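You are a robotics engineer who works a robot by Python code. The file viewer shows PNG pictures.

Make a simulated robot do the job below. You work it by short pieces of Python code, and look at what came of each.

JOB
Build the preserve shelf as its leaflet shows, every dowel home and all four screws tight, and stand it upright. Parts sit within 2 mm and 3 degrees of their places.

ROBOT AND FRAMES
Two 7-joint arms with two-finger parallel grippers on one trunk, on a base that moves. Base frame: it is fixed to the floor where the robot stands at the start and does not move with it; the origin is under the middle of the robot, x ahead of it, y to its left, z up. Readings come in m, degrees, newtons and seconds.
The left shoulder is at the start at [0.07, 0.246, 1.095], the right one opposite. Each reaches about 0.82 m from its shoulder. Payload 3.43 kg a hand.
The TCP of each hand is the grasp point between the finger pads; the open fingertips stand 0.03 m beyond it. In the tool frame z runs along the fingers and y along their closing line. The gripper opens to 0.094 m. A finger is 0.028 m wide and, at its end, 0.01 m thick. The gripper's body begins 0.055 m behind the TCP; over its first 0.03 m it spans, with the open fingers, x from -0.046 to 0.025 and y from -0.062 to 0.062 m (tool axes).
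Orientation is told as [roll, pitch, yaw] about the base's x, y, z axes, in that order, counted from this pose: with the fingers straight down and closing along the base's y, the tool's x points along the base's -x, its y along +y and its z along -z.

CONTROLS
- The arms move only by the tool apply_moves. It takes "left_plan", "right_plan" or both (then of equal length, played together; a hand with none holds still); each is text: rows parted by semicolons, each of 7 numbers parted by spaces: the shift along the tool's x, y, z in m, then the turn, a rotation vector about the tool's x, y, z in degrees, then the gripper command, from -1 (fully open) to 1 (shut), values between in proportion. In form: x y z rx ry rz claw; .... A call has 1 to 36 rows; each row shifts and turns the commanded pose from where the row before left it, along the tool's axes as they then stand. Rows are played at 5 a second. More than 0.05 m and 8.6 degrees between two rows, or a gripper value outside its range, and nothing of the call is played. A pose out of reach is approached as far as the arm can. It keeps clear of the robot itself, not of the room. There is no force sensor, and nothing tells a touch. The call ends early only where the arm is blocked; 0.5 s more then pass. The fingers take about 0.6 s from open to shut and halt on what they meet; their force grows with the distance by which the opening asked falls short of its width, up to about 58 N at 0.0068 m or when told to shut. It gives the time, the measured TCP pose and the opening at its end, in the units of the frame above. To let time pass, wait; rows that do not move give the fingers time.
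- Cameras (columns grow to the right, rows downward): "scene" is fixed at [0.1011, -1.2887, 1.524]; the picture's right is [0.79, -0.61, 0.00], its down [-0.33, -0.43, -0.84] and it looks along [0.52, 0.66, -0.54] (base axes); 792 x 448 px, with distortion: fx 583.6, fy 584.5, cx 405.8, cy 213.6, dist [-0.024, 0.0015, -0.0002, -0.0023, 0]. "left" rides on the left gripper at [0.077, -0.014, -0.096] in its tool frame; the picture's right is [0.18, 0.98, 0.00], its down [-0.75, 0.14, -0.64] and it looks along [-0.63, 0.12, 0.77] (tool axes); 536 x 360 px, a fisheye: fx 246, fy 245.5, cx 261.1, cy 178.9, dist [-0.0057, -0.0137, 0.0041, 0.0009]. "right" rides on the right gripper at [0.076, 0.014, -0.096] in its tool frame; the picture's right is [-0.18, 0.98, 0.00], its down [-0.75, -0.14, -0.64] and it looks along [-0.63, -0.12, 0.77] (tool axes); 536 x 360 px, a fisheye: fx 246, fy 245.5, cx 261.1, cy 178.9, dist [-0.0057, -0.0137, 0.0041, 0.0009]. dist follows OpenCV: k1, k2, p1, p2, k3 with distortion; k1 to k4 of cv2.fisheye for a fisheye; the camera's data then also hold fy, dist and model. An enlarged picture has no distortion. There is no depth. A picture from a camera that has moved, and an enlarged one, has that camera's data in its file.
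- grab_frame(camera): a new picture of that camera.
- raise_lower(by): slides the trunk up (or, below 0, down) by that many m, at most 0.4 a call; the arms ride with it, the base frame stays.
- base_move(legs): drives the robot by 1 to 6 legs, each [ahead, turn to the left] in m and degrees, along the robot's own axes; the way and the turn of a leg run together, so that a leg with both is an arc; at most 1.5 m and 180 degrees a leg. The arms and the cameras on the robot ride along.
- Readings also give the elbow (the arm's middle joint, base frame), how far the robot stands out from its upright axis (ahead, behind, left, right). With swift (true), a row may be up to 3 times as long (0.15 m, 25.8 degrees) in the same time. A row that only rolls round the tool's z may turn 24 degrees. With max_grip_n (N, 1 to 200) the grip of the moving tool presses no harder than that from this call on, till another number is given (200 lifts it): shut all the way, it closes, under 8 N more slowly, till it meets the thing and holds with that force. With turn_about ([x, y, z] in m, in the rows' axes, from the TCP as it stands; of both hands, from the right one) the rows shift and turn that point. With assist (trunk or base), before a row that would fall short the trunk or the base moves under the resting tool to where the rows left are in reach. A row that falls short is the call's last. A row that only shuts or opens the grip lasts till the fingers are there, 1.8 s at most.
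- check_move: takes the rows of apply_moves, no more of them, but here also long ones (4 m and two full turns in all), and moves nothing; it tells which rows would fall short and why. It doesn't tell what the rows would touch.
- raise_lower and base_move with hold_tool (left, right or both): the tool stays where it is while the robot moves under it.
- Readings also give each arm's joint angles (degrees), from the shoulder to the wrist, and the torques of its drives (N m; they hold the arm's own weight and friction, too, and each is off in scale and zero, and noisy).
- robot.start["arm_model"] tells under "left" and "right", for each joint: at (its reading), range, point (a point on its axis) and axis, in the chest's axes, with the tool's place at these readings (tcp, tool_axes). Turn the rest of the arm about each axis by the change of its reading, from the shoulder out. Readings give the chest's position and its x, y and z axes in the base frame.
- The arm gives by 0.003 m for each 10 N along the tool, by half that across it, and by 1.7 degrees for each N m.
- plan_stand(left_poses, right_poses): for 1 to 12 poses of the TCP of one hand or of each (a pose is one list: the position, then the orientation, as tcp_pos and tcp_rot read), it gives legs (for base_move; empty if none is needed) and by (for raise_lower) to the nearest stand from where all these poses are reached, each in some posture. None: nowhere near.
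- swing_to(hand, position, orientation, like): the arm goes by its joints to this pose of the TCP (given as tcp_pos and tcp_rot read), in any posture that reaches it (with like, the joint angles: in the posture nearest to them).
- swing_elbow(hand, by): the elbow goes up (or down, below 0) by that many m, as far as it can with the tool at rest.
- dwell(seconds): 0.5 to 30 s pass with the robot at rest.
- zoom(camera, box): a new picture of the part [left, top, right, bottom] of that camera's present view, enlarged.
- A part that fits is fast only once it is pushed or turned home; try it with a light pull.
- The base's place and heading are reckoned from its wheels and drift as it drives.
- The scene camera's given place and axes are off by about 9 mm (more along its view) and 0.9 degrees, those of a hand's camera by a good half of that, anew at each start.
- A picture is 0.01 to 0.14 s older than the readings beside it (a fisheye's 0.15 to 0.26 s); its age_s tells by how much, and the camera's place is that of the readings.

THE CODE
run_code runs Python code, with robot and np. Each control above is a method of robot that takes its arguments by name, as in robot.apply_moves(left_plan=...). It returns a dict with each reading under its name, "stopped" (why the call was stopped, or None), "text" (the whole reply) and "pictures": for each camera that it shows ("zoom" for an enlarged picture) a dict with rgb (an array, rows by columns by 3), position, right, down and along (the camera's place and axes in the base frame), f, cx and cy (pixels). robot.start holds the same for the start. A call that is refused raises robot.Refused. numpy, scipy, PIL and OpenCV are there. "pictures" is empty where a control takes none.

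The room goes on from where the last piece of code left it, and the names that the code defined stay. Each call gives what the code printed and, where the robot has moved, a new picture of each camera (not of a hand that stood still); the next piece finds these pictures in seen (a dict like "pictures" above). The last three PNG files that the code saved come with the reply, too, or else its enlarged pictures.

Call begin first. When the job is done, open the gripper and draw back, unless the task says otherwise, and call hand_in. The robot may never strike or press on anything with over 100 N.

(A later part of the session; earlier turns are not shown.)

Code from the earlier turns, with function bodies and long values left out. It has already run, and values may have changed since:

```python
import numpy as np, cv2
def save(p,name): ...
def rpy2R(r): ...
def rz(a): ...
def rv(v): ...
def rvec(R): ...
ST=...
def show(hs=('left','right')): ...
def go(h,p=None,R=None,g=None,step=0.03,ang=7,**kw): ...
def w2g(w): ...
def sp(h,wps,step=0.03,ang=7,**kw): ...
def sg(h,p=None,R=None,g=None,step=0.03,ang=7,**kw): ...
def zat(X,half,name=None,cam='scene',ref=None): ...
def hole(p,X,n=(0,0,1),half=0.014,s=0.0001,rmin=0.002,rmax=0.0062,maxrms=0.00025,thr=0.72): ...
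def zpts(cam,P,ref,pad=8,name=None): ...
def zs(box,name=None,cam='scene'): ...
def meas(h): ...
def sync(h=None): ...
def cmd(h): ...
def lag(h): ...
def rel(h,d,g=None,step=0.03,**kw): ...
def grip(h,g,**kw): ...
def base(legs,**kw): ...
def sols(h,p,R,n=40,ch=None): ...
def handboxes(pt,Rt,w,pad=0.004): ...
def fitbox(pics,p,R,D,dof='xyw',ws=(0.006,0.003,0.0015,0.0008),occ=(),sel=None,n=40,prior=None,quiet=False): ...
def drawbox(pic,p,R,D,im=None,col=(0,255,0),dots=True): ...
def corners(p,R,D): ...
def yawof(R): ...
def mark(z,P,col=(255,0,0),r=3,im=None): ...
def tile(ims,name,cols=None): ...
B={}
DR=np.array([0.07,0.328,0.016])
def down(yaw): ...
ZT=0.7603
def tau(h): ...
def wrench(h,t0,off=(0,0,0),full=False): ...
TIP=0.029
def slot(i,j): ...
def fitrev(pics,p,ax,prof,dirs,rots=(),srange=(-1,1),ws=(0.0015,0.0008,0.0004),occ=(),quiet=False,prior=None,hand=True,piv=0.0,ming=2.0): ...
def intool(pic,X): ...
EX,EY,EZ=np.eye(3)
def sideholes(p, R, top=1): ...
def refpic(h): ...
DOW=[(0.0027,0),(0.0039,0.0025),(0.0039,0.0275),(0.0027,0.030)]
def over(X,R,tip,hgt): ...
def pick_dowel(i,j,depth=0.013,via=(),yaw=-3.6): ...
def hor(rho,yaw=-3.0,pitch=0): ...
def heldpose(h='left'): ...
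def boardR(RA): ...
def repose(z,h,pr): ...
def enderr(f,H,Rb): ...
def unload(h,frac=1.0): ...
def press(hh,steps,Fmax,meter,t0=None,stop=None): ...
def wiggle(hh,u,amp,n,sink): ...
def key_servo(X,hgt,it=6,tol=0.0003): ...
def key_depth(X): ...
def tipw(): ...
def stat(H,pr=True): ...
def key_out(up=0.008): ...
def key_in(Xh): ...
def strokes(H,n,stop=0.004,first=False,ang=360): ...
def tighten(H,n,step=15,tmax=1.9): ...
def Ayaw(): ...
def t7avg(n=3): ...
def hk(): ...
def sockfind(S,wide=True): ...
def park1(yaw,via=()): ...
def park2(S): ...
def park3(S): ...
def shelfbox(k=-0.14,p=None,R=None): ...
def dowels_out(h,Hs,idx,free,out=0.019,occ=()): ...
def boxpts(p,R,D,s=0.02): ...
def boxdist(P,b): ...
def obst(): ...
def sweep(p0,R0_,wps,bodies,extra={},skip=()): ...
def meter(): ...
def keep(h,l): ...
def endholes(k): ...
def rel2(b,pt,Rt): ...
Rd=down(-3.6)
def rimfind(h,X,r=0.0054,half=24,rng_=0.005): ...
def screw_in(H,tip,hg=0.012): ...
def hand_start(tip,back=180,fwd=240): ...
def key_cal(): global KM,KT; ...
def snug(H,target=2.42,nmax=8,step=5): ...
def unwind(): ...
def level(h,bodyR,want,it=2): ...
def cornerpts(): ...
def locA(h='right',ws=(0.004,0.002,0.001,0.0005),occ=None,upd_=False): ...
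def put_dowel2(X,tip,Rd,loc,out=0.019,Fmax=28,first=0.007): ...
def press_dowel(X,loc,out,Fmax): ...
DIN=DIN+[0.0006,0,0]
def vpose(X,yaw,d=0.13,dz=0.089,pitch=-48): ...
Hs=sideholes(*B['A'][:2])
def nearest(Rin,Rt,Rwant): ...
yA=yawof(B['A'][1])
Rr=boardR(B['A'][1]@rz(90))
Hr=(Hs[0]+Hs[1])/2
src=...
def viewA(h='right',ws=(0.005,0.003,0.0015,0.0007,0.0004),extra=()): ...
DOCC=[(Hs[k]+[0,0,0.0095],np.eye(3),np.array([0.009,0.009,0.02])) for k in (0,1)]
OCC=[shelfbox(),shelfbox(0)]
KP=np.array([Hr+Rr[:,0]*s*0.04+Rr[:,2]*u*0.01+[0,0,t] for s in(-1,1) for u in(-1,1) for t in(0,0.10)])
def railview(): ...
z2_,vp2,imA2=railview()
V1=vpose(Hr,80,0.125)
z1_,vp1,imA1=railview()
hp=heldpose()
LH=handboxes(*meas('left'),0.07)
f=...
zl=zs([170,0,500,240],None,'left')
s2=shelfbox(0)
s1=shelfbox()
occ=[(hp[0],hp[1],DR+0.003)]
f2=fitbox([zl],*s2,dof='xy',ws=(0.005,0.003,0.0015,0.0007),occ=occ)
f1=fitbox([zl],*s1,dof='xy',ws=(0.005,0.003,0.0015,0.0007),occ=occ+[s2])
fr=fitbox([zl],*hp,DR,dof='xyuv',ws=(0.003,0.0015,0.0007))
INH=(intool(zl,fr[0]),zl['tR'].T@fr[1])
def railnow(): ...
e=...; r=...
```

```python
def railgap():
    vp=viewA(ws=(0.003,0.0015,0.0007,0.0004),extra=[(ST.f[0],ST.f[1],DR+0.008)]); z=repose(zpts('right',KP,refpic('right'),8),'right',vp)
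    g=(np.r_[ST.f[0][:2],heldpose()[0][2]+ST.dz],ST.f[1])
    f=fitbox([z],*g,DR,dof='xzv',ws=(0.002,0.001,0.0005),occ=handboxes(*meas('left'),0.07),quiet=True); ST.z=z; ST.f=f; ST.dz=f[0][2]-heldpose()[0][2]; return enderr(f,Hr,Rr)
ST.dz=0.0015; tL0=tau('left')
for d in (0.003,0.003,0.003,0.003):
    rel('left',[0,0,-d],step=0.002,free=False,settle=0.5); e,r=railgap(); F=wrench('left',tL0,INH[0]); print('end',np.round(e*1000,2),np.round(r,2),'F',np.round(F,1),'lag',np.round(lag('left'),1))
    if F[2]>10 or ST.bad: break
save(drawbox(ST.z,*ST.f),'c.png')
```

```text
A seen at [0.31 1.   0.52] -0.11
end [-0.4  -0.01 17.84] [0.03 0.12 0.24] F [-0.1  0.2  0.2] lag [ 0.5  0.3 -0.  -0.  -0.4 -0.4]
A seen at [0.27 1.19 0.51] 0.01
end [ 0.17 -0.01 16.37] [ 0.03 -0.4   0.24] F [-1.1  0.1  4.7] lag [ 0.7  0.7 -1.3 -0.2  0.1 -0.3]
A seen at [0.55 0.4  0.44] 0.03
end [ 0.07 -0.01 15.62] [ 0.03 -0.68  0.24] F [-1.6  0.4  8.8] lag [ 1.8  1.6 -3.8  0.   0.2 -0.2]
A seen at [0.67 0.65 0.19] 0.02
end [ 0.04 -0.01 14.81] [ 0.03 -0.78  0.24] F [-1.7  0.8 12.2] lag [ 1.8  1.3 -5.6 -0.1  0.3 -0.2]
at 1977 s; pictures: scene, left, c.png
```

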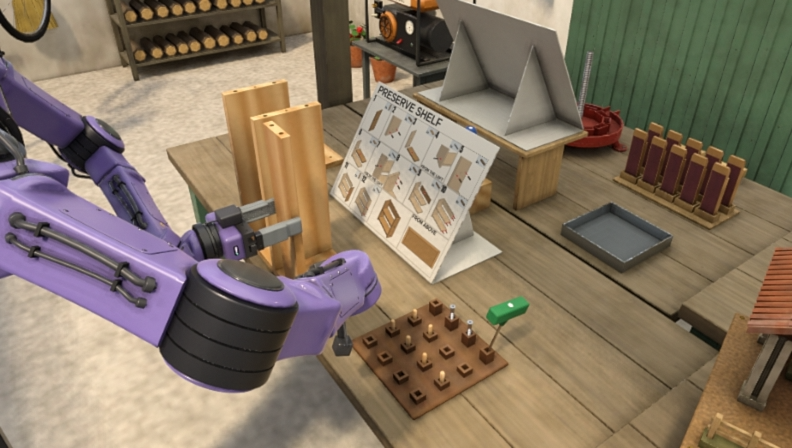

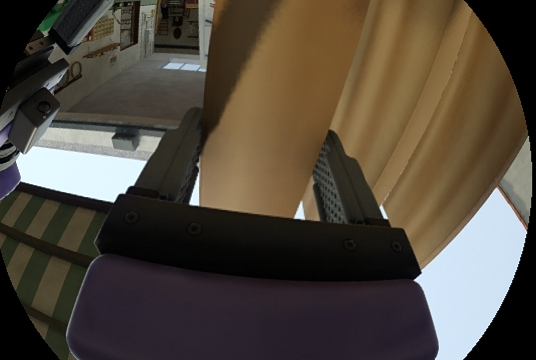

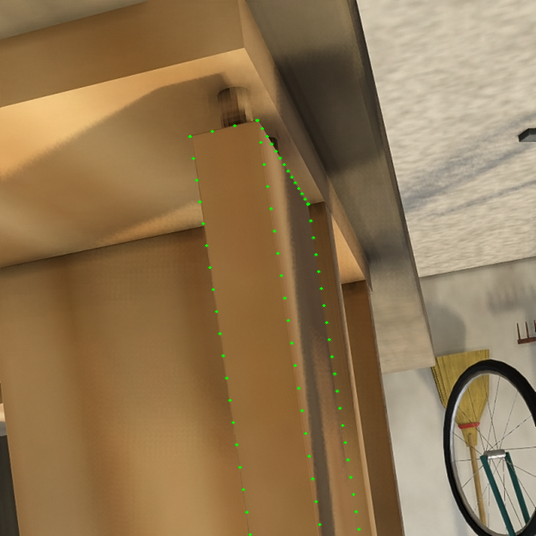

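```python
for d in (0.002,0.003,0.003,0.002,0.002):
    a=-r[1]*0.8; p,R=cmd('left'); c=ST.f[0]+ST.f[1]@[0,0.164,0]; Q=rv(Rr[:,0]*np.sign(Rr[1,0])*a)
    go('left',c+Q@(p-c)-[0,0,d],Q@R,step=0.002,free=False,settle=0.5); e,r=railgap(); F=wrench('left',tL0,INH[0]); print('end',np.round(e*1000,2),np.round(r,2),'F',np.round(F,1),'lag',np.round(lag('left'),1),'dz %.1f'%(ST.dz*1000))
    if F[2]>19.5 or ST.bad: break
save(drawbox(ST.z,*ST.f),'c.png')
```

```text
A seen at [ 0.89 -0.68  0.7 ] -0.00
end [-0.05 -0.01 13.82] [ 0.03 -0.52  0.24] F [-3.   1.2 15.8] lag [ 2.   1.9 -6.3  0.   0.6 -0.2] dz 1.8
A seen at [ 0.61 -0.76  0.45] 0.05
end [ 0.06 -0.01 12.79] [ 0.03 -0.3   0.24] F [-3.9  2.1 21.6] lag [ 2.4  1.7 -8.1 -0.1  0.8 -0.2] dz 1.9
at 1979 s; pictures: scene, left, c.png
```

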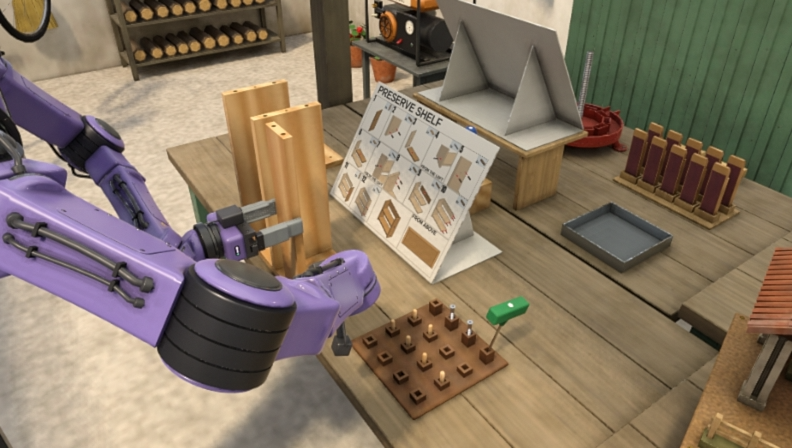

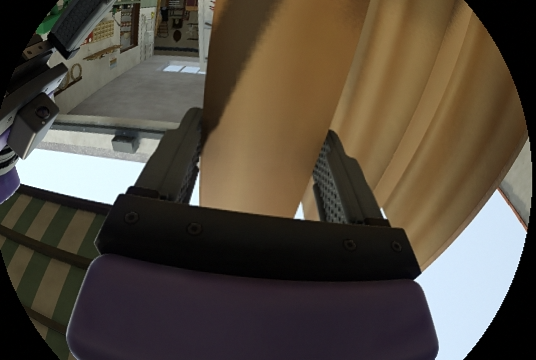

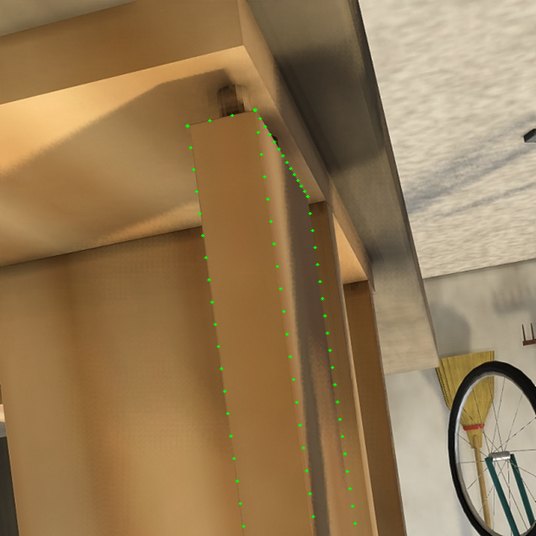

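```python
Ptop=ST.f[0]-ST.f[1][:,1]*0.164; zL0=meas('left')[0][2]; gap0=e[2]; print(Ptop)
W=[(cmd('right')[0]+[0,-0.06,0.06],None),(np.array([0.48,-0.68,1.04]),rpy2R([0,-20,50]),1),(np.array([0.48,-0.64,1.19]),down(10)),(Ptop+[0,0,TIP+0.04],down(yA)),(Ptop+[0,0,TIP+0.02],None,None,0.012)]
sp('right',W,settle=0.6); show()
EHs=endholes(0); z=zpts('right',np.r_[[Ptop+Rr[:,0]*s*0.04 for s in(-1,1)],EHs[:1]],refpic('right'),20)
pts=[Ptop+Rr[:,0]*s*0.018 for s in(-1,1)]+[EHs[0]]
for X in pts:
    o=hole(z,X,half=0.012); print(None if o is None else (np.round((o['X']-X)*1000,2),round(o['r']*1000,2)))
save(mark(z,pts),'c.png')
```

```text
[ 0.4792 -0.4832  1.1171]
left [0.4584, -0.4811, 0.9512] [37.2, -89.7, -40.6] w 0.0697 q [37.0, 14.9, 85.3, 97.9, -87.8, 106.8, -115.8] el [0.2617, -0.1459, 1.024]
right [0.4793, -0.4827, 1.1652] [0.0, 0.0, -3.6] w 0.0 q [122.8, 22.4, 68.4, 96.0, -31.3, -96.3, 96.1] el [0.3104, -0.7679, 1.3959]
base [0.0116, -0.4312, -2.0] chest [0.0085, -0.425, 1.2538] t 1986.2
None
(array([3.17, 0.09, 0.  ]), np.float64(4.01))
(array([0.48, 0.35, 0.  ]), np.float64(4.02))
at 1986 s; pictures: scene, right, c.png
```

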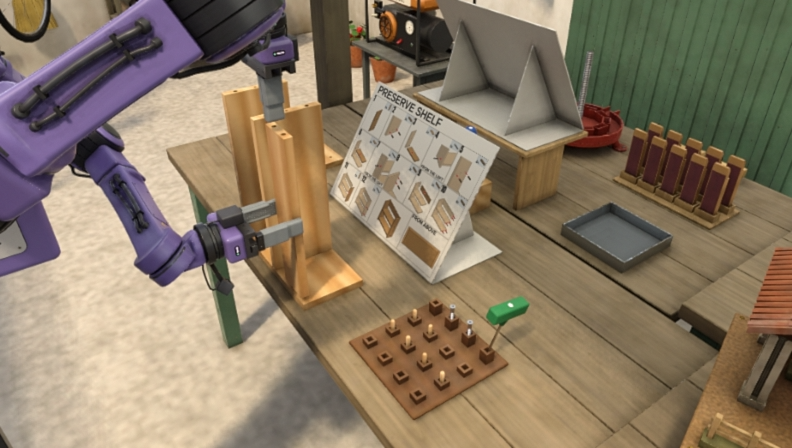

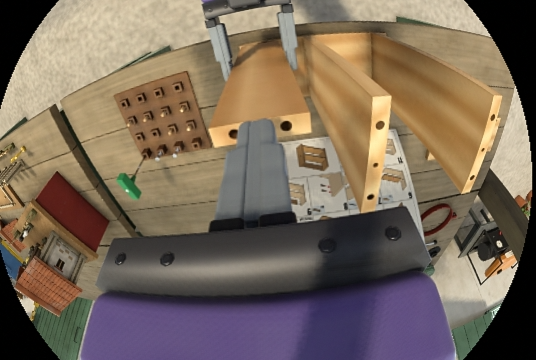

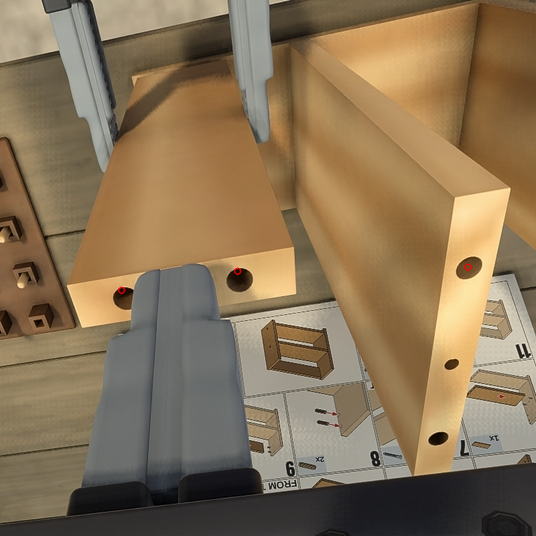

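```python
rel('right',[0.0028,0,-0.014],step=0.007,free=False,settle=0.5)
tR0=tau('right')
press('right',[0.007,0.006,0.005,0.004,0.003],31,meter,t0=tR0)
uy=Rr[:,0]
for k in range(3):
    if ST.bad: break
    keep('left',8); keep('right',16.5)
    wiggle('right',uy,0.002,2,0.0004); print(meter(),'lagR',np.round(lag('right'),1),'FR',np.round(wrench('right',tR0,(0,0,TIP)),0))
z=zat(Hr+[0,0,0.02],42); save(z,'c.png')
```

```text
F [-0.1 -0.3  4.9] lag [ 0.7 -1.  -1.2 -0.   0.1 -0.1] gapL 12.6 gapR 12.5 lagL [ 2.4  0.7 -7.9  0.   0.9 -0.1]
  F [-0.1 -0.9 14.9] lag [ 1.7 -1.  -6.3 -0.1  0.2 -0.1] gapL 11.9 gapR 11.6 lagL [ 2.3  1.5 -7.2  0.   1.  -0.2]
  F [-1.2 -0.8 22.2] lag [  0.5  -1.2 -10.   -0.2   0.3  -0.1] gapL 10.9 gapR 10.3 lagL [ 1.6  1.2 -6.2  0.1  0.9 -0.1]
  F [-1.  -1.3 31.3] lag [  1.9  -0.9 -13.1  -0.3   0.4   0.1] gapL 9.7 gapR 9.4 lagL [ 3.1  1.5 -4.9  0.1  1.  -0.2]
gapL 6.5 gapR 7.6 lagL [ 2.6  1.5 -4.8  0.1  0.9 -0.1] lagR [  0.9  -1.6 -16.   -0.3   0.5  -0. ] FR [-2. -1. 38.]
gapL 5.6 gapR 5.8 lagL [ 3.   0.7 -7.2  0.1  1.  -0.2] lagR [  1.8  -1.8 -17.   -0.3   0.5  -0.1] FR [-3. -1. 41.]
gapL 5.1 gapR 5.5 lagL [ 3.2  0.3 -7.4  0.1  1.  -0.1] lagR [  1.7  -2.  -17.5  -0.3   0.6  -0.1] FR [-3. -1. 42.]
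at 2008 s; pictures: scene, right, left, c.png
```

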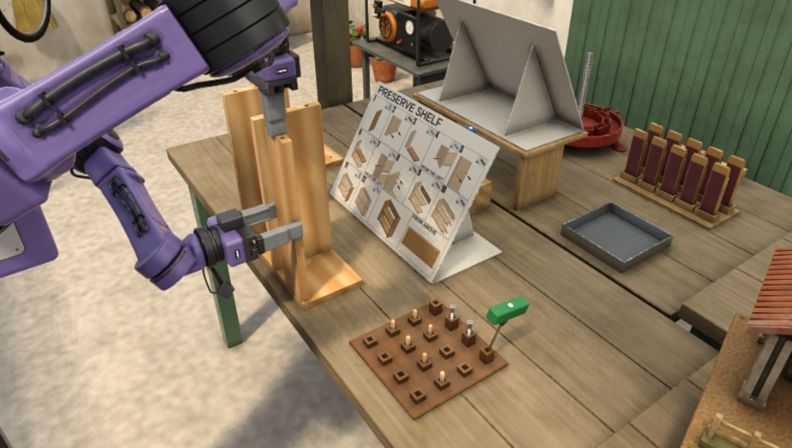

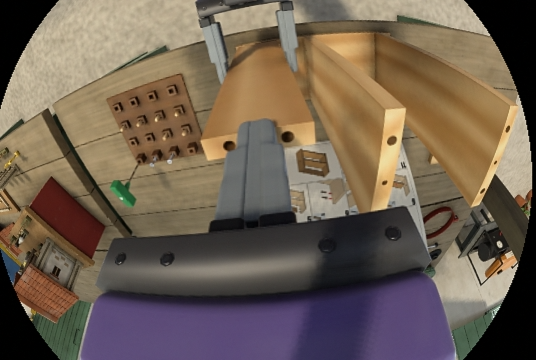

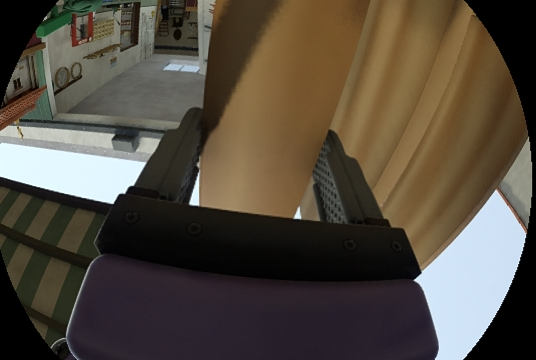

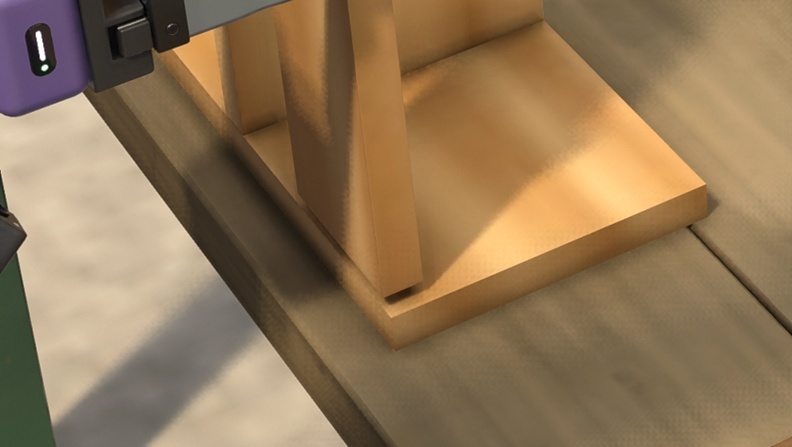

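```python
rel('left',[-0.0012,0,0],free=False); rel('right',[-0.0005,0.001,0],free=False)
for k in range(4):
    keep('left',9.5); keep('right',17)
    wiggle('right',uy,0.0035,2,0.0004); print(meter(),'lagR',np.round(lag('right'),1),'FR',np.round(wrench('right',tR0,(0,0,TIP)),0),'FL',np.round(wrench('left',tL0,INH[0]),0))
    if ST.bad: break
z=zat(Hr+[0,0,0.005],30); save(z,'c.png')
```

```text
gapL 3.9 gapR 4.4 lagL [ 1.5  1.  -8.1  0.2  1.2 -0.1] lagR [  1.3  -1.4 -17.2  -0.1   0.7  -0. ] FR [-2. -4. 43.] FL [ 3.  2. 17.]
gapL 3.4 gapR 3.5 lagL [ 1.5  1.  -9.   0.3  1.1 -0.1] lagR [  1.   -1.9 -17.1  -0.1   0.6  -0. ] FR [-2. -4. 42.] FL [ 3.  2. 17.]
gapL 3.8 gapR 3.3 lagL [ 1.5  0.7 -9.4  0.3  1.2 -0.2] lagR [  1.1  -2.  -17.7  -0.2   0.7   0. ] FR [-2. -4. 44.] FL [ 3.  1. 16.]
gapL 3.5 gapR 2.8 lagL [ 1.4  0.8 -9.1  0.3  1.1 -0.1] lagR [  1.3  -2.2 -17.3  -0.1   0.6  -0. ] FR [-3. -5. 45.] FL [ 2.  2. 15.]
at 2027 s; pictures: scene, left, c.png
```

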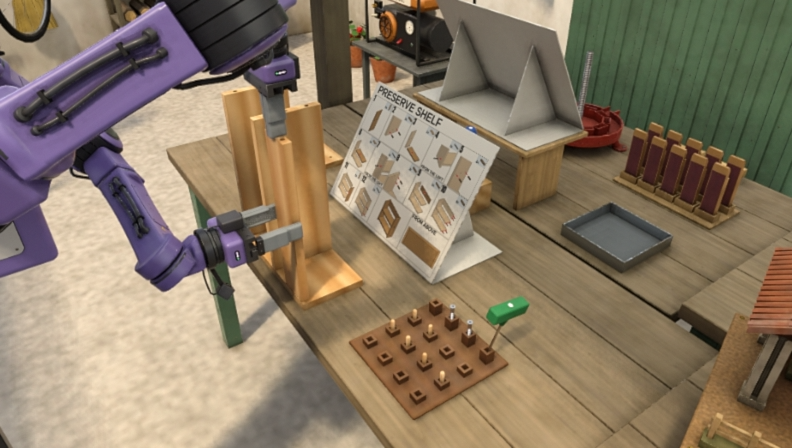

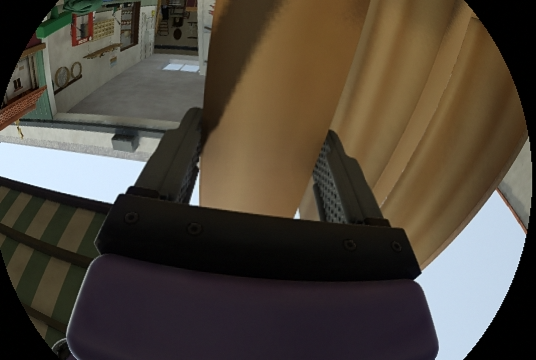

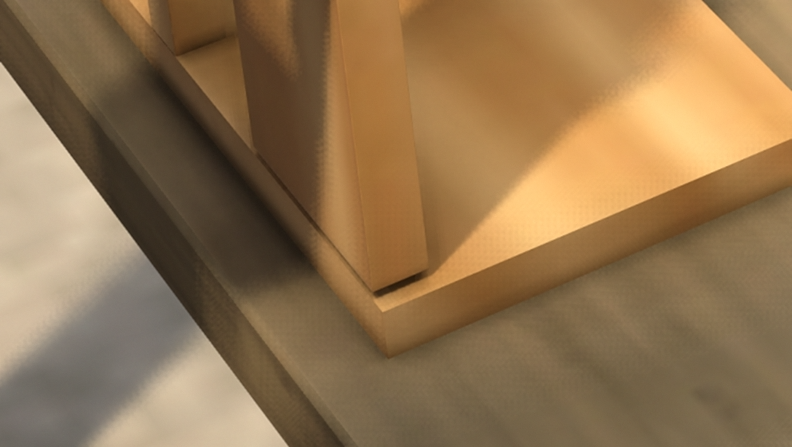

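```python
rel('right',[0,0.0012,0],free=False)
for k in range(4):
    keep('left',13); keep('right',17.5)
    wiggle('right',uy,0.0045,2,0.0003); print(meter(),'lagR',np.round(lag('right'),1),'FR',np.round(wrench('right',tR0,(0,0,TIP)),0),'FL',np.round(wrench('left',tL0,INH[0]),0))
    if ST.bad: break
z=zat(Hr+[0,0,0.005],30); save(z,'c.png')
```

```text
gapL 2.1 gapR 2.2 lagL [  2.    0.5 -12.1   0.4   1.3  -0.2] lagR [  1.8  -1.6 -17.3   0.1   0.7   0. ] FR [-3. -8. 44.] FL [ 4.  4. 23.]
gapL 1.2 gapR 1.6 lagL [  2.8   0.7 -12.1   0.3   1.6  -0.2] lagR [  2.   -1.2 -17.3   0.1   0.7  -0.1] FR [-2. -7. 43.] FL [ 2.  6. 25.]
gapL -0.2 gapR 0.9 lagL [  2.    1.5 -11.6   0.3   1.5  -0.1] lagR [  1.7  -1.3 -17.2  -0.1   0.7   0. ] FR [-2. -6. 44.] FL [ 4.  4. 23.]
gapL -0.3 gapR 0.3 lagL [  2.1   2.2 -12.9   0.1   1.7  -0.2] lagR [  2.5  -0.4 -18.1   0.    0.8  -0.1] FR [-2. -8. 44.] FL [ 1.  6. 27.]
at 2047 s; pictures: scene, left, c.png
```

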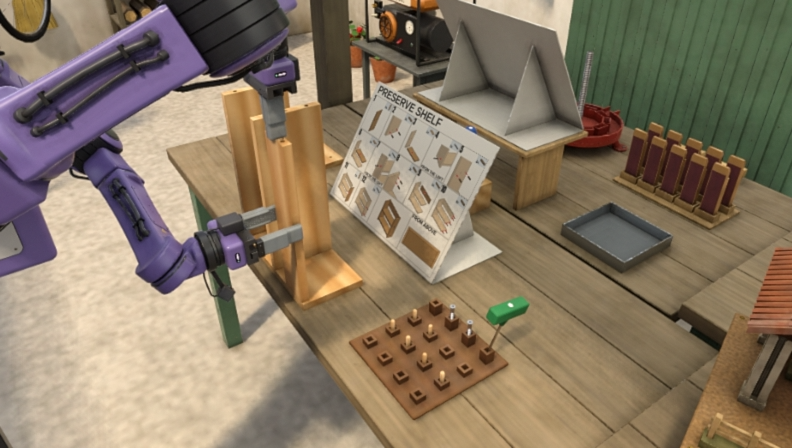

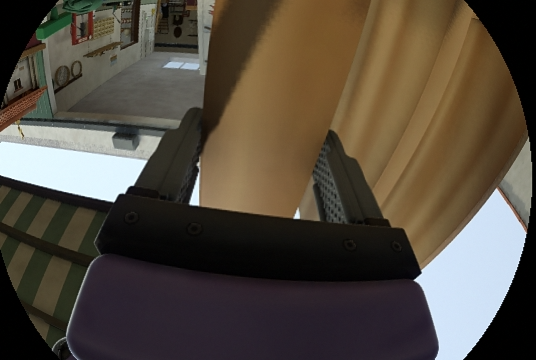

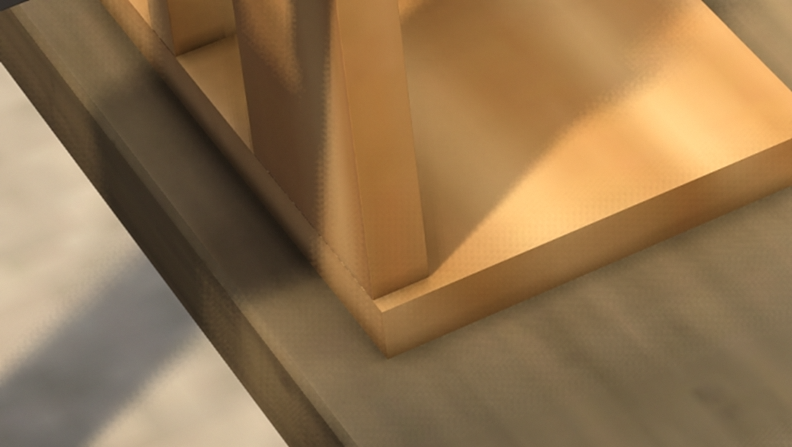

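```python
for k in range(2):
    keep('left',13); keep('right',17.5)
    wiggle('right',uy,0.004,2,0.0001); print(meter(),'lagR',np.round(lag('right'),1))
    if ST.bad: break
z=zat(Hr+[0,0,0.005],30); ima=z['rgb']
unload('left'); unload('right'); rel('right',[0,0,0.03],step=0.01)
grip('left',w2g(0.088),settle=0.5); sync('left')
sg('right',[0.53,-0.42,1.20],down(yA),-1,settle=0.6)
def allholes():
    Hs_=sideholes(*B['A'][:2]); return Hs_+[0,0,0.328]
EH=allholes(); z=zpts('right',EH[:5],refpic('right'),25)
for i,X in enumerate(EH[:5]):
    o=hole(z,X,half=0.012); print(i,None if o is None else (np.round((o['X']-X)*1000,2),round(o['r']*1000,2)))
tile([ima,mark(z,EH)],'a.png')
```

```text
STOPPED: stopped in row 12 (right hand): the arm was blocked; the commanded pose is now the measured one | ["right joints allow a turn about the tool's z of: [120.0, -310.0]", 'stopped in row 12 (right hand): the arm was blocked; the commanded pose is now the measured one']
SHORT/STOP: ['stopped in row 12 (right hand): the arm was blocked; the commanded pose is now the measured one']
gapL -0.3 gapR -0.1 lagL [ -0.8   0.4 -12.8   0.1   1.5  -0.1] lagR [ 0.9  0.4 -0.  -0.4  0.7  0.1]
unloaded [-1.2 -1.1 -2.7  0.1 -0.4 -0.1]
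unloaded [-1.5 -1.4 -1.5 -0.3  0.7 -0. ]
0 (array([ 6.01, -1.3 ,  0.  ]), np.float64(4.01))
1 (array([ 5.79, -1.42,  0.  ]), np.float64(4.02))
2 (array([ 5.25, -0.33,  0.  ]), np.float64(4.03))
3 (array([ 5.2 , -0.05,  0.  ]), np.float64(2.56))
4 (array([5.16, 0.22, 0.  ]), np.float64(4.01))
at 2059 s; pictures: scene, right, left, a.png
```

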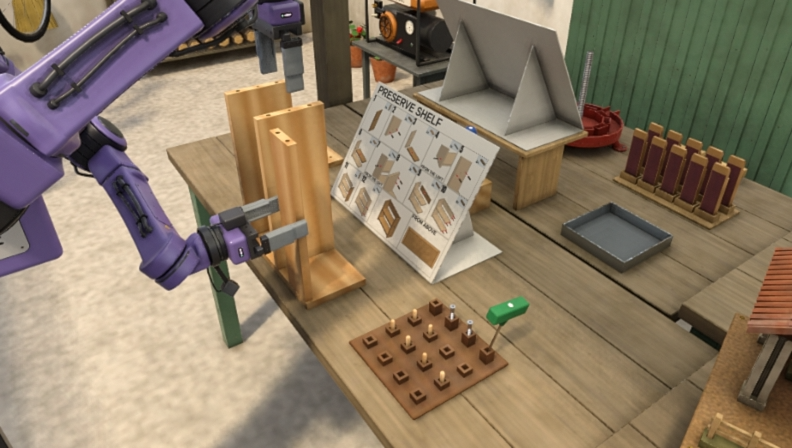

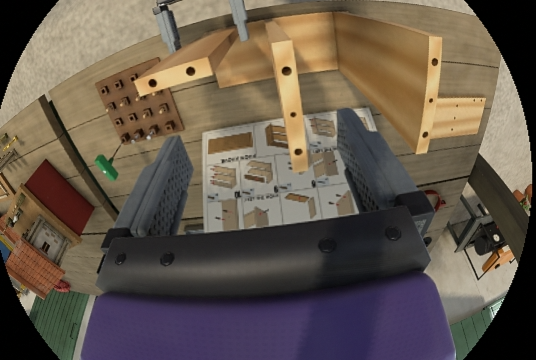

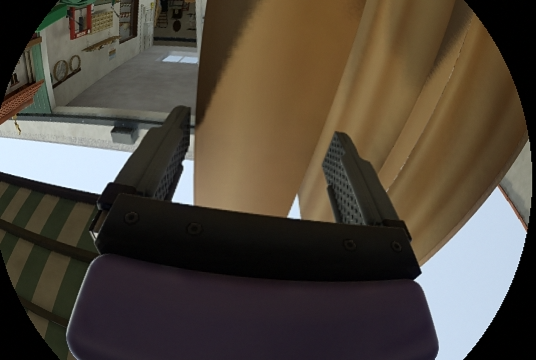

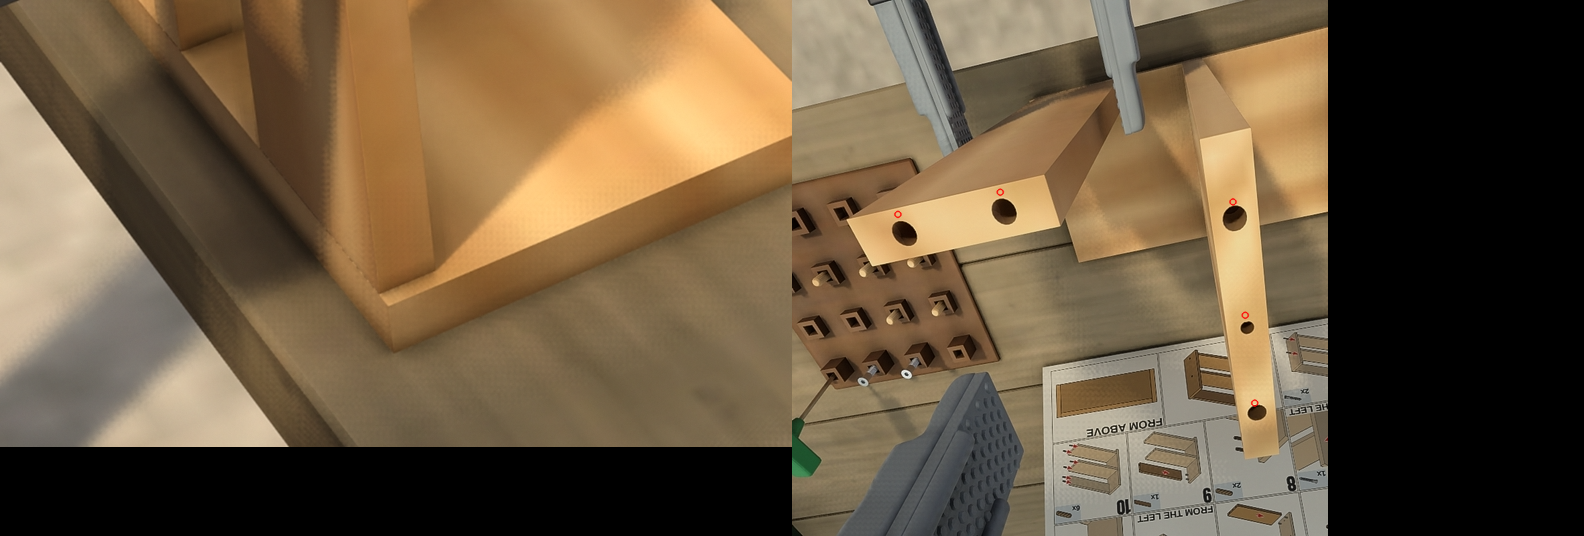

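```python
def fitA_from(idx,found):
    P=allholes()[idx][:,:2]; Qp=np.array(found)[:,:2]; c0,c1=P.mean(0),Qp.mean(0); a=np.degrees(np.arctan2(((P-c0)[:,0]*(Qp-c1)[:,1]-(P-c0)[:,1]*(Qp-c1)[:,0]).sum(),((P-c0)*(Qp-c1)).sum()))
    p,R,D=B['A']; B['A']=(np.r_[c1,0]+rz(a)@(p-np.r_[c0,0]),rz(a)@R,D); print('A',B['A'][0],yawof(B['A'][1]),'res',np.round((Qp-allholes()[idx][:,:2])*1000,2).tolist())
fitA_from([2,3,4],[hole(z,EH[i],half=0.012)['X'] for i in (2,3,4)]); yA=yawof(B['A'][1])
def grip_shelf(k=0,zg=None,rho=0):
    s=shelfbox(k); Rl_=hor(rho,yawof(B['A'][1])); P=s[0]-Rl_[:,2]*0.020; P[2]=s[0][2] if zg is None else zg; p,R=cmd('left')
    sp('left',[(np.r_[min(p[0],P[0]-0.11),p[1:]],None,None,0.015),(P-Rl_[:,2]*0.11,Rl_,w2g(0.042)),(P-Rl_[:,2]*0.09,None)],settle=0.6)
    z=zpts('left',corners(*s),refpic('left'),12); f=fitbox([z],*s,dof='y',ws=(0.004,0.002,0.001),quiet=True); t=intool(z,f[0]); print('t',t*1000); im=drawbox(z,*f)
    sg('left',cmd('left')[0]+z['tR']@np.array([0,t[1],t[2]-0.020]),step=0.015,settle=0.6,free=False)
    z=zpts('left',corners(*s),refpic('left'),12); f=fitbox([z],*f,dof='y',ws=(0.003,0.002,0.001),quiet=True); t=intool(z,f[0]); print('t',t*1000)
    if abs(t[1])>0.0007: rel('left',z['tR'][:,1]*t[1],free=False,settle=0.5)
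    grip('left',w2g(0.027)); grip('left',1,settle=0.6); print('w',ST.r['left_width'],np.round(lag('left'),1)); ST.ims=[im,drawbox(z,*f)]
grip_shelf(0); tile(ST.ims,'a.png'); show(['left'])
```

```text
A [ 0.5499 -0.377   0.7683] -3.3183247356968697 res [[0.06, -0.0], [-0.0, 0.0], [-0.06, 0.0]]
t [ -0.0592  -0.286  111.9863]
t [ 0.8975  0.9033 20.6542]
w 0.0201 [ 1.3  1.6 -0.3 -0.  -0.1 -0. ]
left [0.5296, -0.3949, 0.9405] [44.4, -89.8, -47.8] w 0.0201 q [45.8, 28.6, 82.8, 99.9, -77.5, 96.6, -101.1] el [0.282, -0.0779, 1.0652]
base [0.0116, -0.4312, -2.0] chest [0.0099, -0.4257, 1.2539] t 2067.3
at 2067 s; pictures: scene, left, a.png
```

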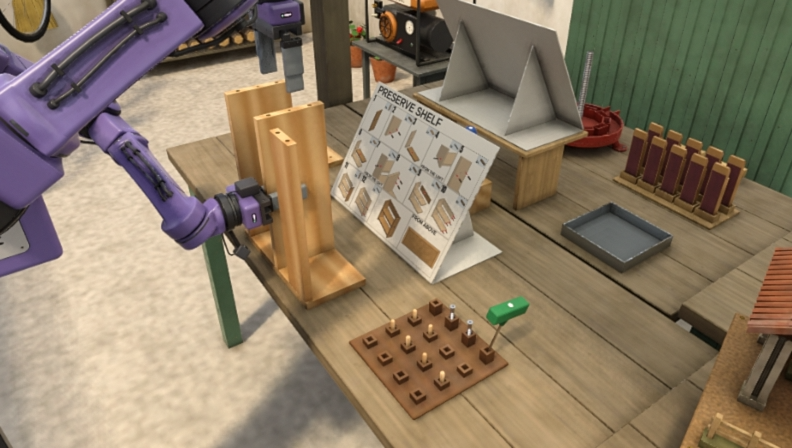

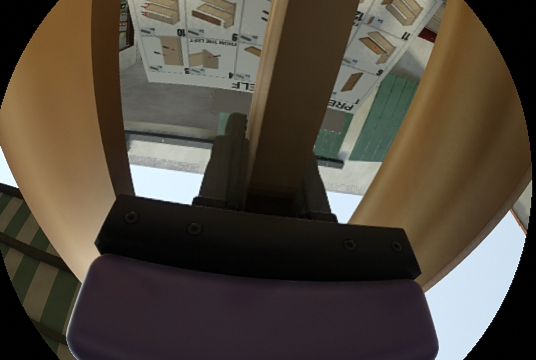

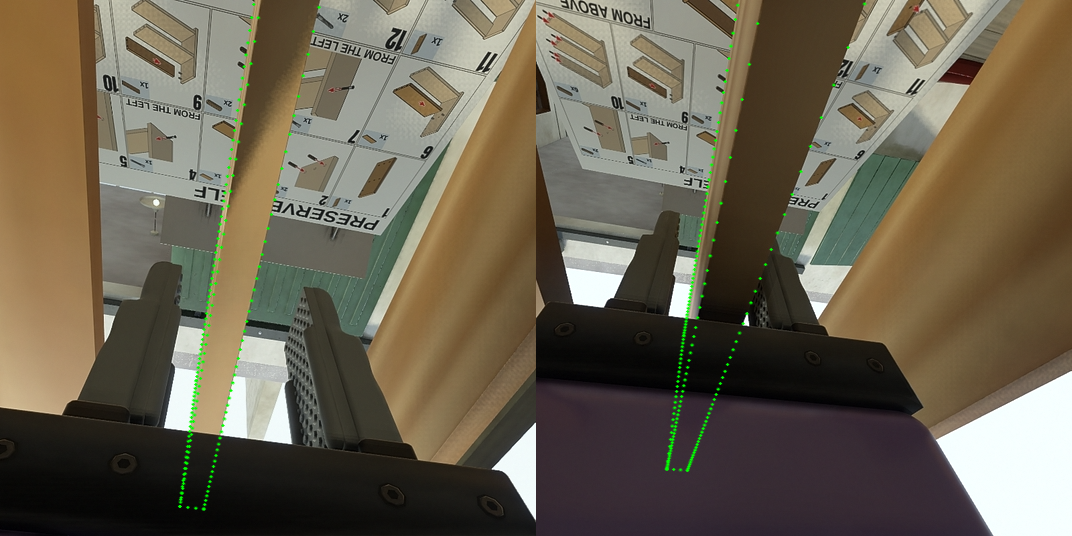

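```python
EH=allholes()
def chh(x,y,hd,z=1.25): return np.array([x,y,z]),rz(hd)
for ch in (chh(0.15,-0.43,-2),chh(0.15,-0.42,10),chh(0.17,-0.42,15)):
    print(ch[0],yawof(ch[1]))
    for X in (EH[7]+[0,0,0.05],slot(2,1)+[0,0,0.016],slot(3,2)+[0,0,0.02]):
        S_=sols('right',X,Rd,30,ch); S_=[q for q in S_ if q[5]<0 and abs(q[4])<100]; print('  R',np.round(S_[0]).astype(int) if S_ else None)
    S_=sols('left',*cmd('left'),30,ch); S_=[q for q in S_ if q[5]>0 and q[4]<0]; print('  L',np.round(S_[0]).astype(int) if S_ else None)
```

```text
[ 0.15 -0.43  1.25] -2.0
  R [  92  -20  106   56  -50 -131  125]
  R [103  32  24  94 -65 -37  56]
  R [ 92  48  48  83 -67 -59  50]
  L [  -4   29  114  116 -106   79 -110]
[ 0.15 -0.42  1.25] 9.999999999999998
  R [  95    2  100   77  -43 -126  134]
  R [113  21  -9 104   1  -9  -6]
  R [110  62  23  94 -68 -48  48]
  L [  32   23   80  109  -93   99 -113]
[ 0.17 -0.42  1.25] 15.000000000000002
  R [ 110   11   84   88  -37 -107  128]
  R [116  28 -13 111  -4  -2  -8]
  R [119  29 -19 102  23 -16 -30]
  L [  23   21   86  109  -95   88 -112]
at 2067 s; pictures: none, as the robot has not moved
```

```python
grip('left',w2g(0.044),settle=0.5)
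sg('right',[0.45,-0.50,1.21])
base([[0.14,12]],hold_tool='left'); show()
s=shelfbox(0); z=zpts('left',corners(*s),refpic('left'),12); f=fitbox([z],*s,dof='y',ws=(0.006,0.003,0.002,0.001)); t=intool(z,f[0]); print('t',t*1000,rvec(z['tR']@hor(0,yA).T)); im=drawbox(z,*f)
sg('right',[0.545,-0.37,1.25],down(yA),settle=0.6)
z=zpts('right',EH,refpic('right'),25); fo=[]
for i,X in enumerate(EH):
    o=hole(z,X,half=0.016); fo.append(o); print(i,None if o is None else (np.round((o['X']-X)*1000,2),round(o['r']*1000,2)))
tile([im,mark(z,EH)],'a.png')
```

```text
base [0.1485, -0.4136, 10.2] out [0.495, 0.272, 0.384, 0.427]
left [0.5322, -0.393, 0.9409] [-61.7, -89.7, 58.5] w 0.0443 q [35.8, 20.8, 76.4, 107.7, -92.5, 103.6, -112.5] el [0.3204, -0.0581, 1.0242]
right [0.5981, -0.3965, 1.2078] [0.2, -0.4, 8.2] w 0.0934 q [129.4, 27.9, 70.0, 102.6, -25.7, -100.4, 99.6] el [0.4957, -0.7152, 1.4186]
base [0.1485, -0.4136, 10.2] chest [0.1542, -0.4161, 1.2556] t 2074.2
fit n=112 inl=0.49 rms=0.127 sd [0.0228]
t [ 1.4313  1.0025 16.0939] [-0.2557  0.1495  0.1572]
0 (array([ 2.43, -0.83,  0.  ]), np.float64(3.95))
1 (array([ 2.29, -0.85,  0.  ]), np.float64(3.96))
2 (array([ 1.97, -0.02,  0.  ]), np.float64(3.96))
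3 (array([1.95, 0.14, 0.  ]), np.float64(2.48))
4 (array([2.02, 0.28, 0.  ]), np.float64(3.95))
5 (array([ 1.4 , -0.12,  0.  ]), np.float64(4.03))
6 (array([1.39, 0.11, 0.  ]), np.float64(2.5))
7 (array([1.38, 0.26, 0.  ]), np.float64(3.96))
at 2077 s; pictures: scene, right, left, a.png
```

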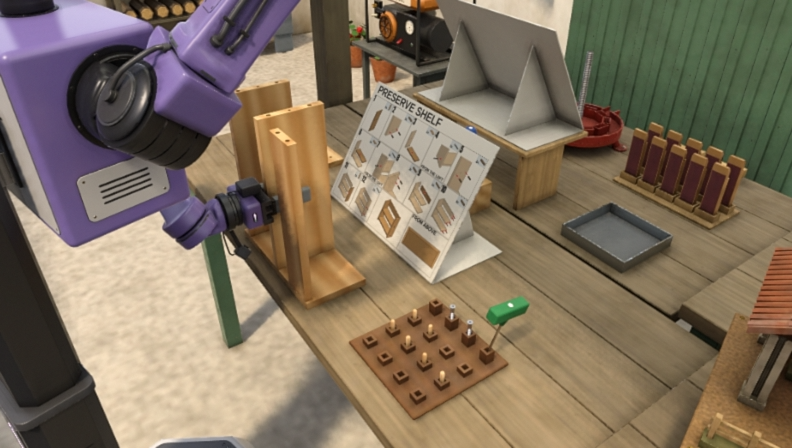

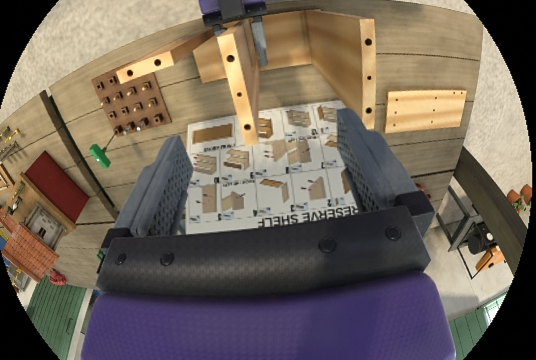

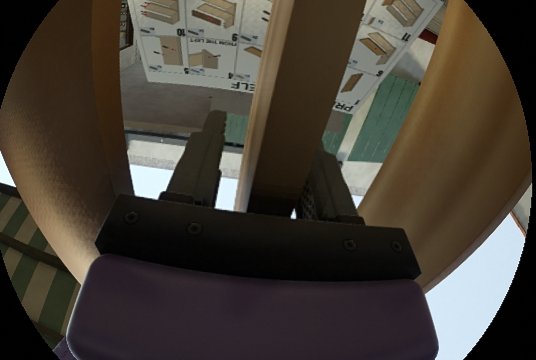

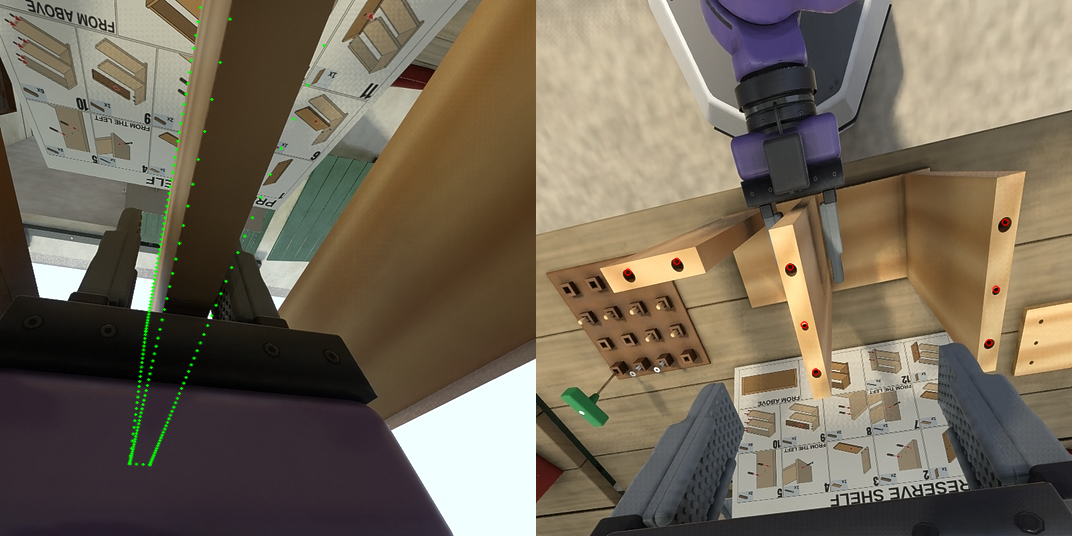

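```python
fitA_from([2,3,4,5,6,7],[fo[i]['X'] for i in range(2,8)]); yA=yawof(B['A'][1])
s=shelfbox(0); z=zpts('left',corners(*s),refpic('left'),12); f=fitbox([z],*s,dof='xy',ws=(0.003,0.002,0.001),prior=[3,3,1,1,1,1]); t=intool(z,f[0]); print('t',t*1000); im=drawbox(z,*f)
if abs(t[1])>0.0006: rel('left',z['tR'][:,1]*t[1],free=False,settle=0.5)
grip('left',w2g(0.027)); grip('left',1,settle=0.6); print('w',ST.r['left_width'],np.round(lag('left'),1))
z=zpts('right',EH,refpic('right'),25); fo=[hole(z,X,half=0.012) for X in allholes()]; fitA_from([2,3,4,5,6,7],[fo[i]['X'] for i in range(2,8)]); yA=yawof(B['A'][1])
EH=np.array([o['X'] for o in fo]); print(np.round((EH-allholes())*1000,2).tolist())
def railbox(): 
    return (np.r_[EH[:2,:2].mean(0),ZT+0.016+0.164],boardR(B['A'][1]@rz(90)),DR)
TB={0:railbox(),1:railbox(),2:shelfbox(0),4:shelfbox(0),5:shelfbox(),7:shelfbox()}
src='''
def locT(k):
    box=TB[k]; p0,R0_,D=box; top=p0-R0_[:,1]*0.164
    def loc():
        pt,Rt=meas('right'); u=R0_[:,0]*np.sign(R0_[:,0]@Rt[:,0]); end=top+u*D[0]/2
        P=np.array([q+R0_[:,2]*s*0.012 for q in (end+u*0.012,EH[k]) for s in(-1,1)]); z=zpts('right',P,refpic('right'),12)
        p,R,_=fitbox([z],p0+ST.off,R0_,D,dof='xy',ws=(0.003,0.0015,0.0007,0.0004),quiet=True,n=120,occ=handboxes(*meas('left'),0.02),sel=lambda q,a,b:q[1]<-0.7); ST.off=p-p0; ST.im=drawbox(z,p,R,D); ST.z=z
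        return z['tp']-ST.off,z['tR']
    return loc
def top_dowel(k,ij):
    global DIN
    Rd=down(-3.6); Rk_=down(yA+(90 if k<2 else 0)); X=slot(*ij); ST.off=np.zeros(3)
    DIN=pick_dowel(*ij,via=[(np.r_[cmd('right')[0][:2],max(1.19,cmd('right')[0][2])],None),(np.array([0.55,-0.70,1.19]),Rd,w2g(0.028)),(X+[0,-0.01,0.14],Rd)])+[0.0006,0,0]; ST.im0=ST.ims[1]
    sp('right',[(np.array([0.55,-0.72,1.0]),None),(np.array([0.54,-0.68,1.20]),None),(over(EH[k],Rk_,DIN,0.045),Rk_),(over(EH[k],Rk_,DIN,0.02),None,None,0.012)],settle=0.6)
    loc=locT(k); pt,Rt=loc(); o=hole(ST.z,EH[k]+ST.off); print('off',np.round(ST.off*1000,2),'hole vs edges',None if o is None else np.round((o['X']-EH[k]-ST.off)*1000,2))
    return loc,Rk_
'''
open('lib31.py','w').write(src); exec(src)
loc,Rk_=top_dowel(7,(2,0)); tile([ST.im0,ST.im],'a.png'); show(['right'])
```

```text
A [ 0.5518 -0.3769  0.7683] -3.078091087104695 res [[0.0, 0.06], [-0.02, 0.05], [0.03, 0.02], [0.02, -0.08], [-0.0, -0.02], [-0.02, -0.03]]
fit n=121 inl=0.92 rms=0.133 sd [0.1207 0.021 ]
t [ 1.1697  0.8241 18.0945]
w 0.02 [ 1.   0.7 -0.4 -0.1  0.  -0. ]
A [ 0.5516 -0.3765  0.7683] -3.131701026733743 res [[0.03, 0.06], [0.03, 0.08], [-0.06, 0.07], [0.04, -0.1], [0.01, -0.06], [-0.05, -0.05]]
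[[0.03, -0.5, 0.0], [0.03, -0.57, 0.0], [0.03, 0.06, 0.0], [0.03, 0.08, 0.0], [-0.06, 0.07, 0.0], [0.04, -0.1, 0.0], [0.01, -0.06, 0.0], [-0.05, -0.05, 0.0]]
rev n=71 inl=1.00 rms=0.073 moved [3.3029 1.0634]
dowel in tool [-0.2332 -0.3532 14.332 ]
off [-91.04   4.56   0.  ] hole vs edges None
right [0.5984, -0.2569, 1.1691] [-0.1, 0.0, -3.4] w 0.006 q [117.9, 1.8, 74.2, 77.8, -28.6, -99.8, 114.6] el [0.5183, -0.5813, 1.3843]
base [0.1485, -0.4136, 10.2] chest [0.1531, -0.4171, 1.2563] t 2098.2
at 2098 s; pictures: scene, right, left, a.png
```

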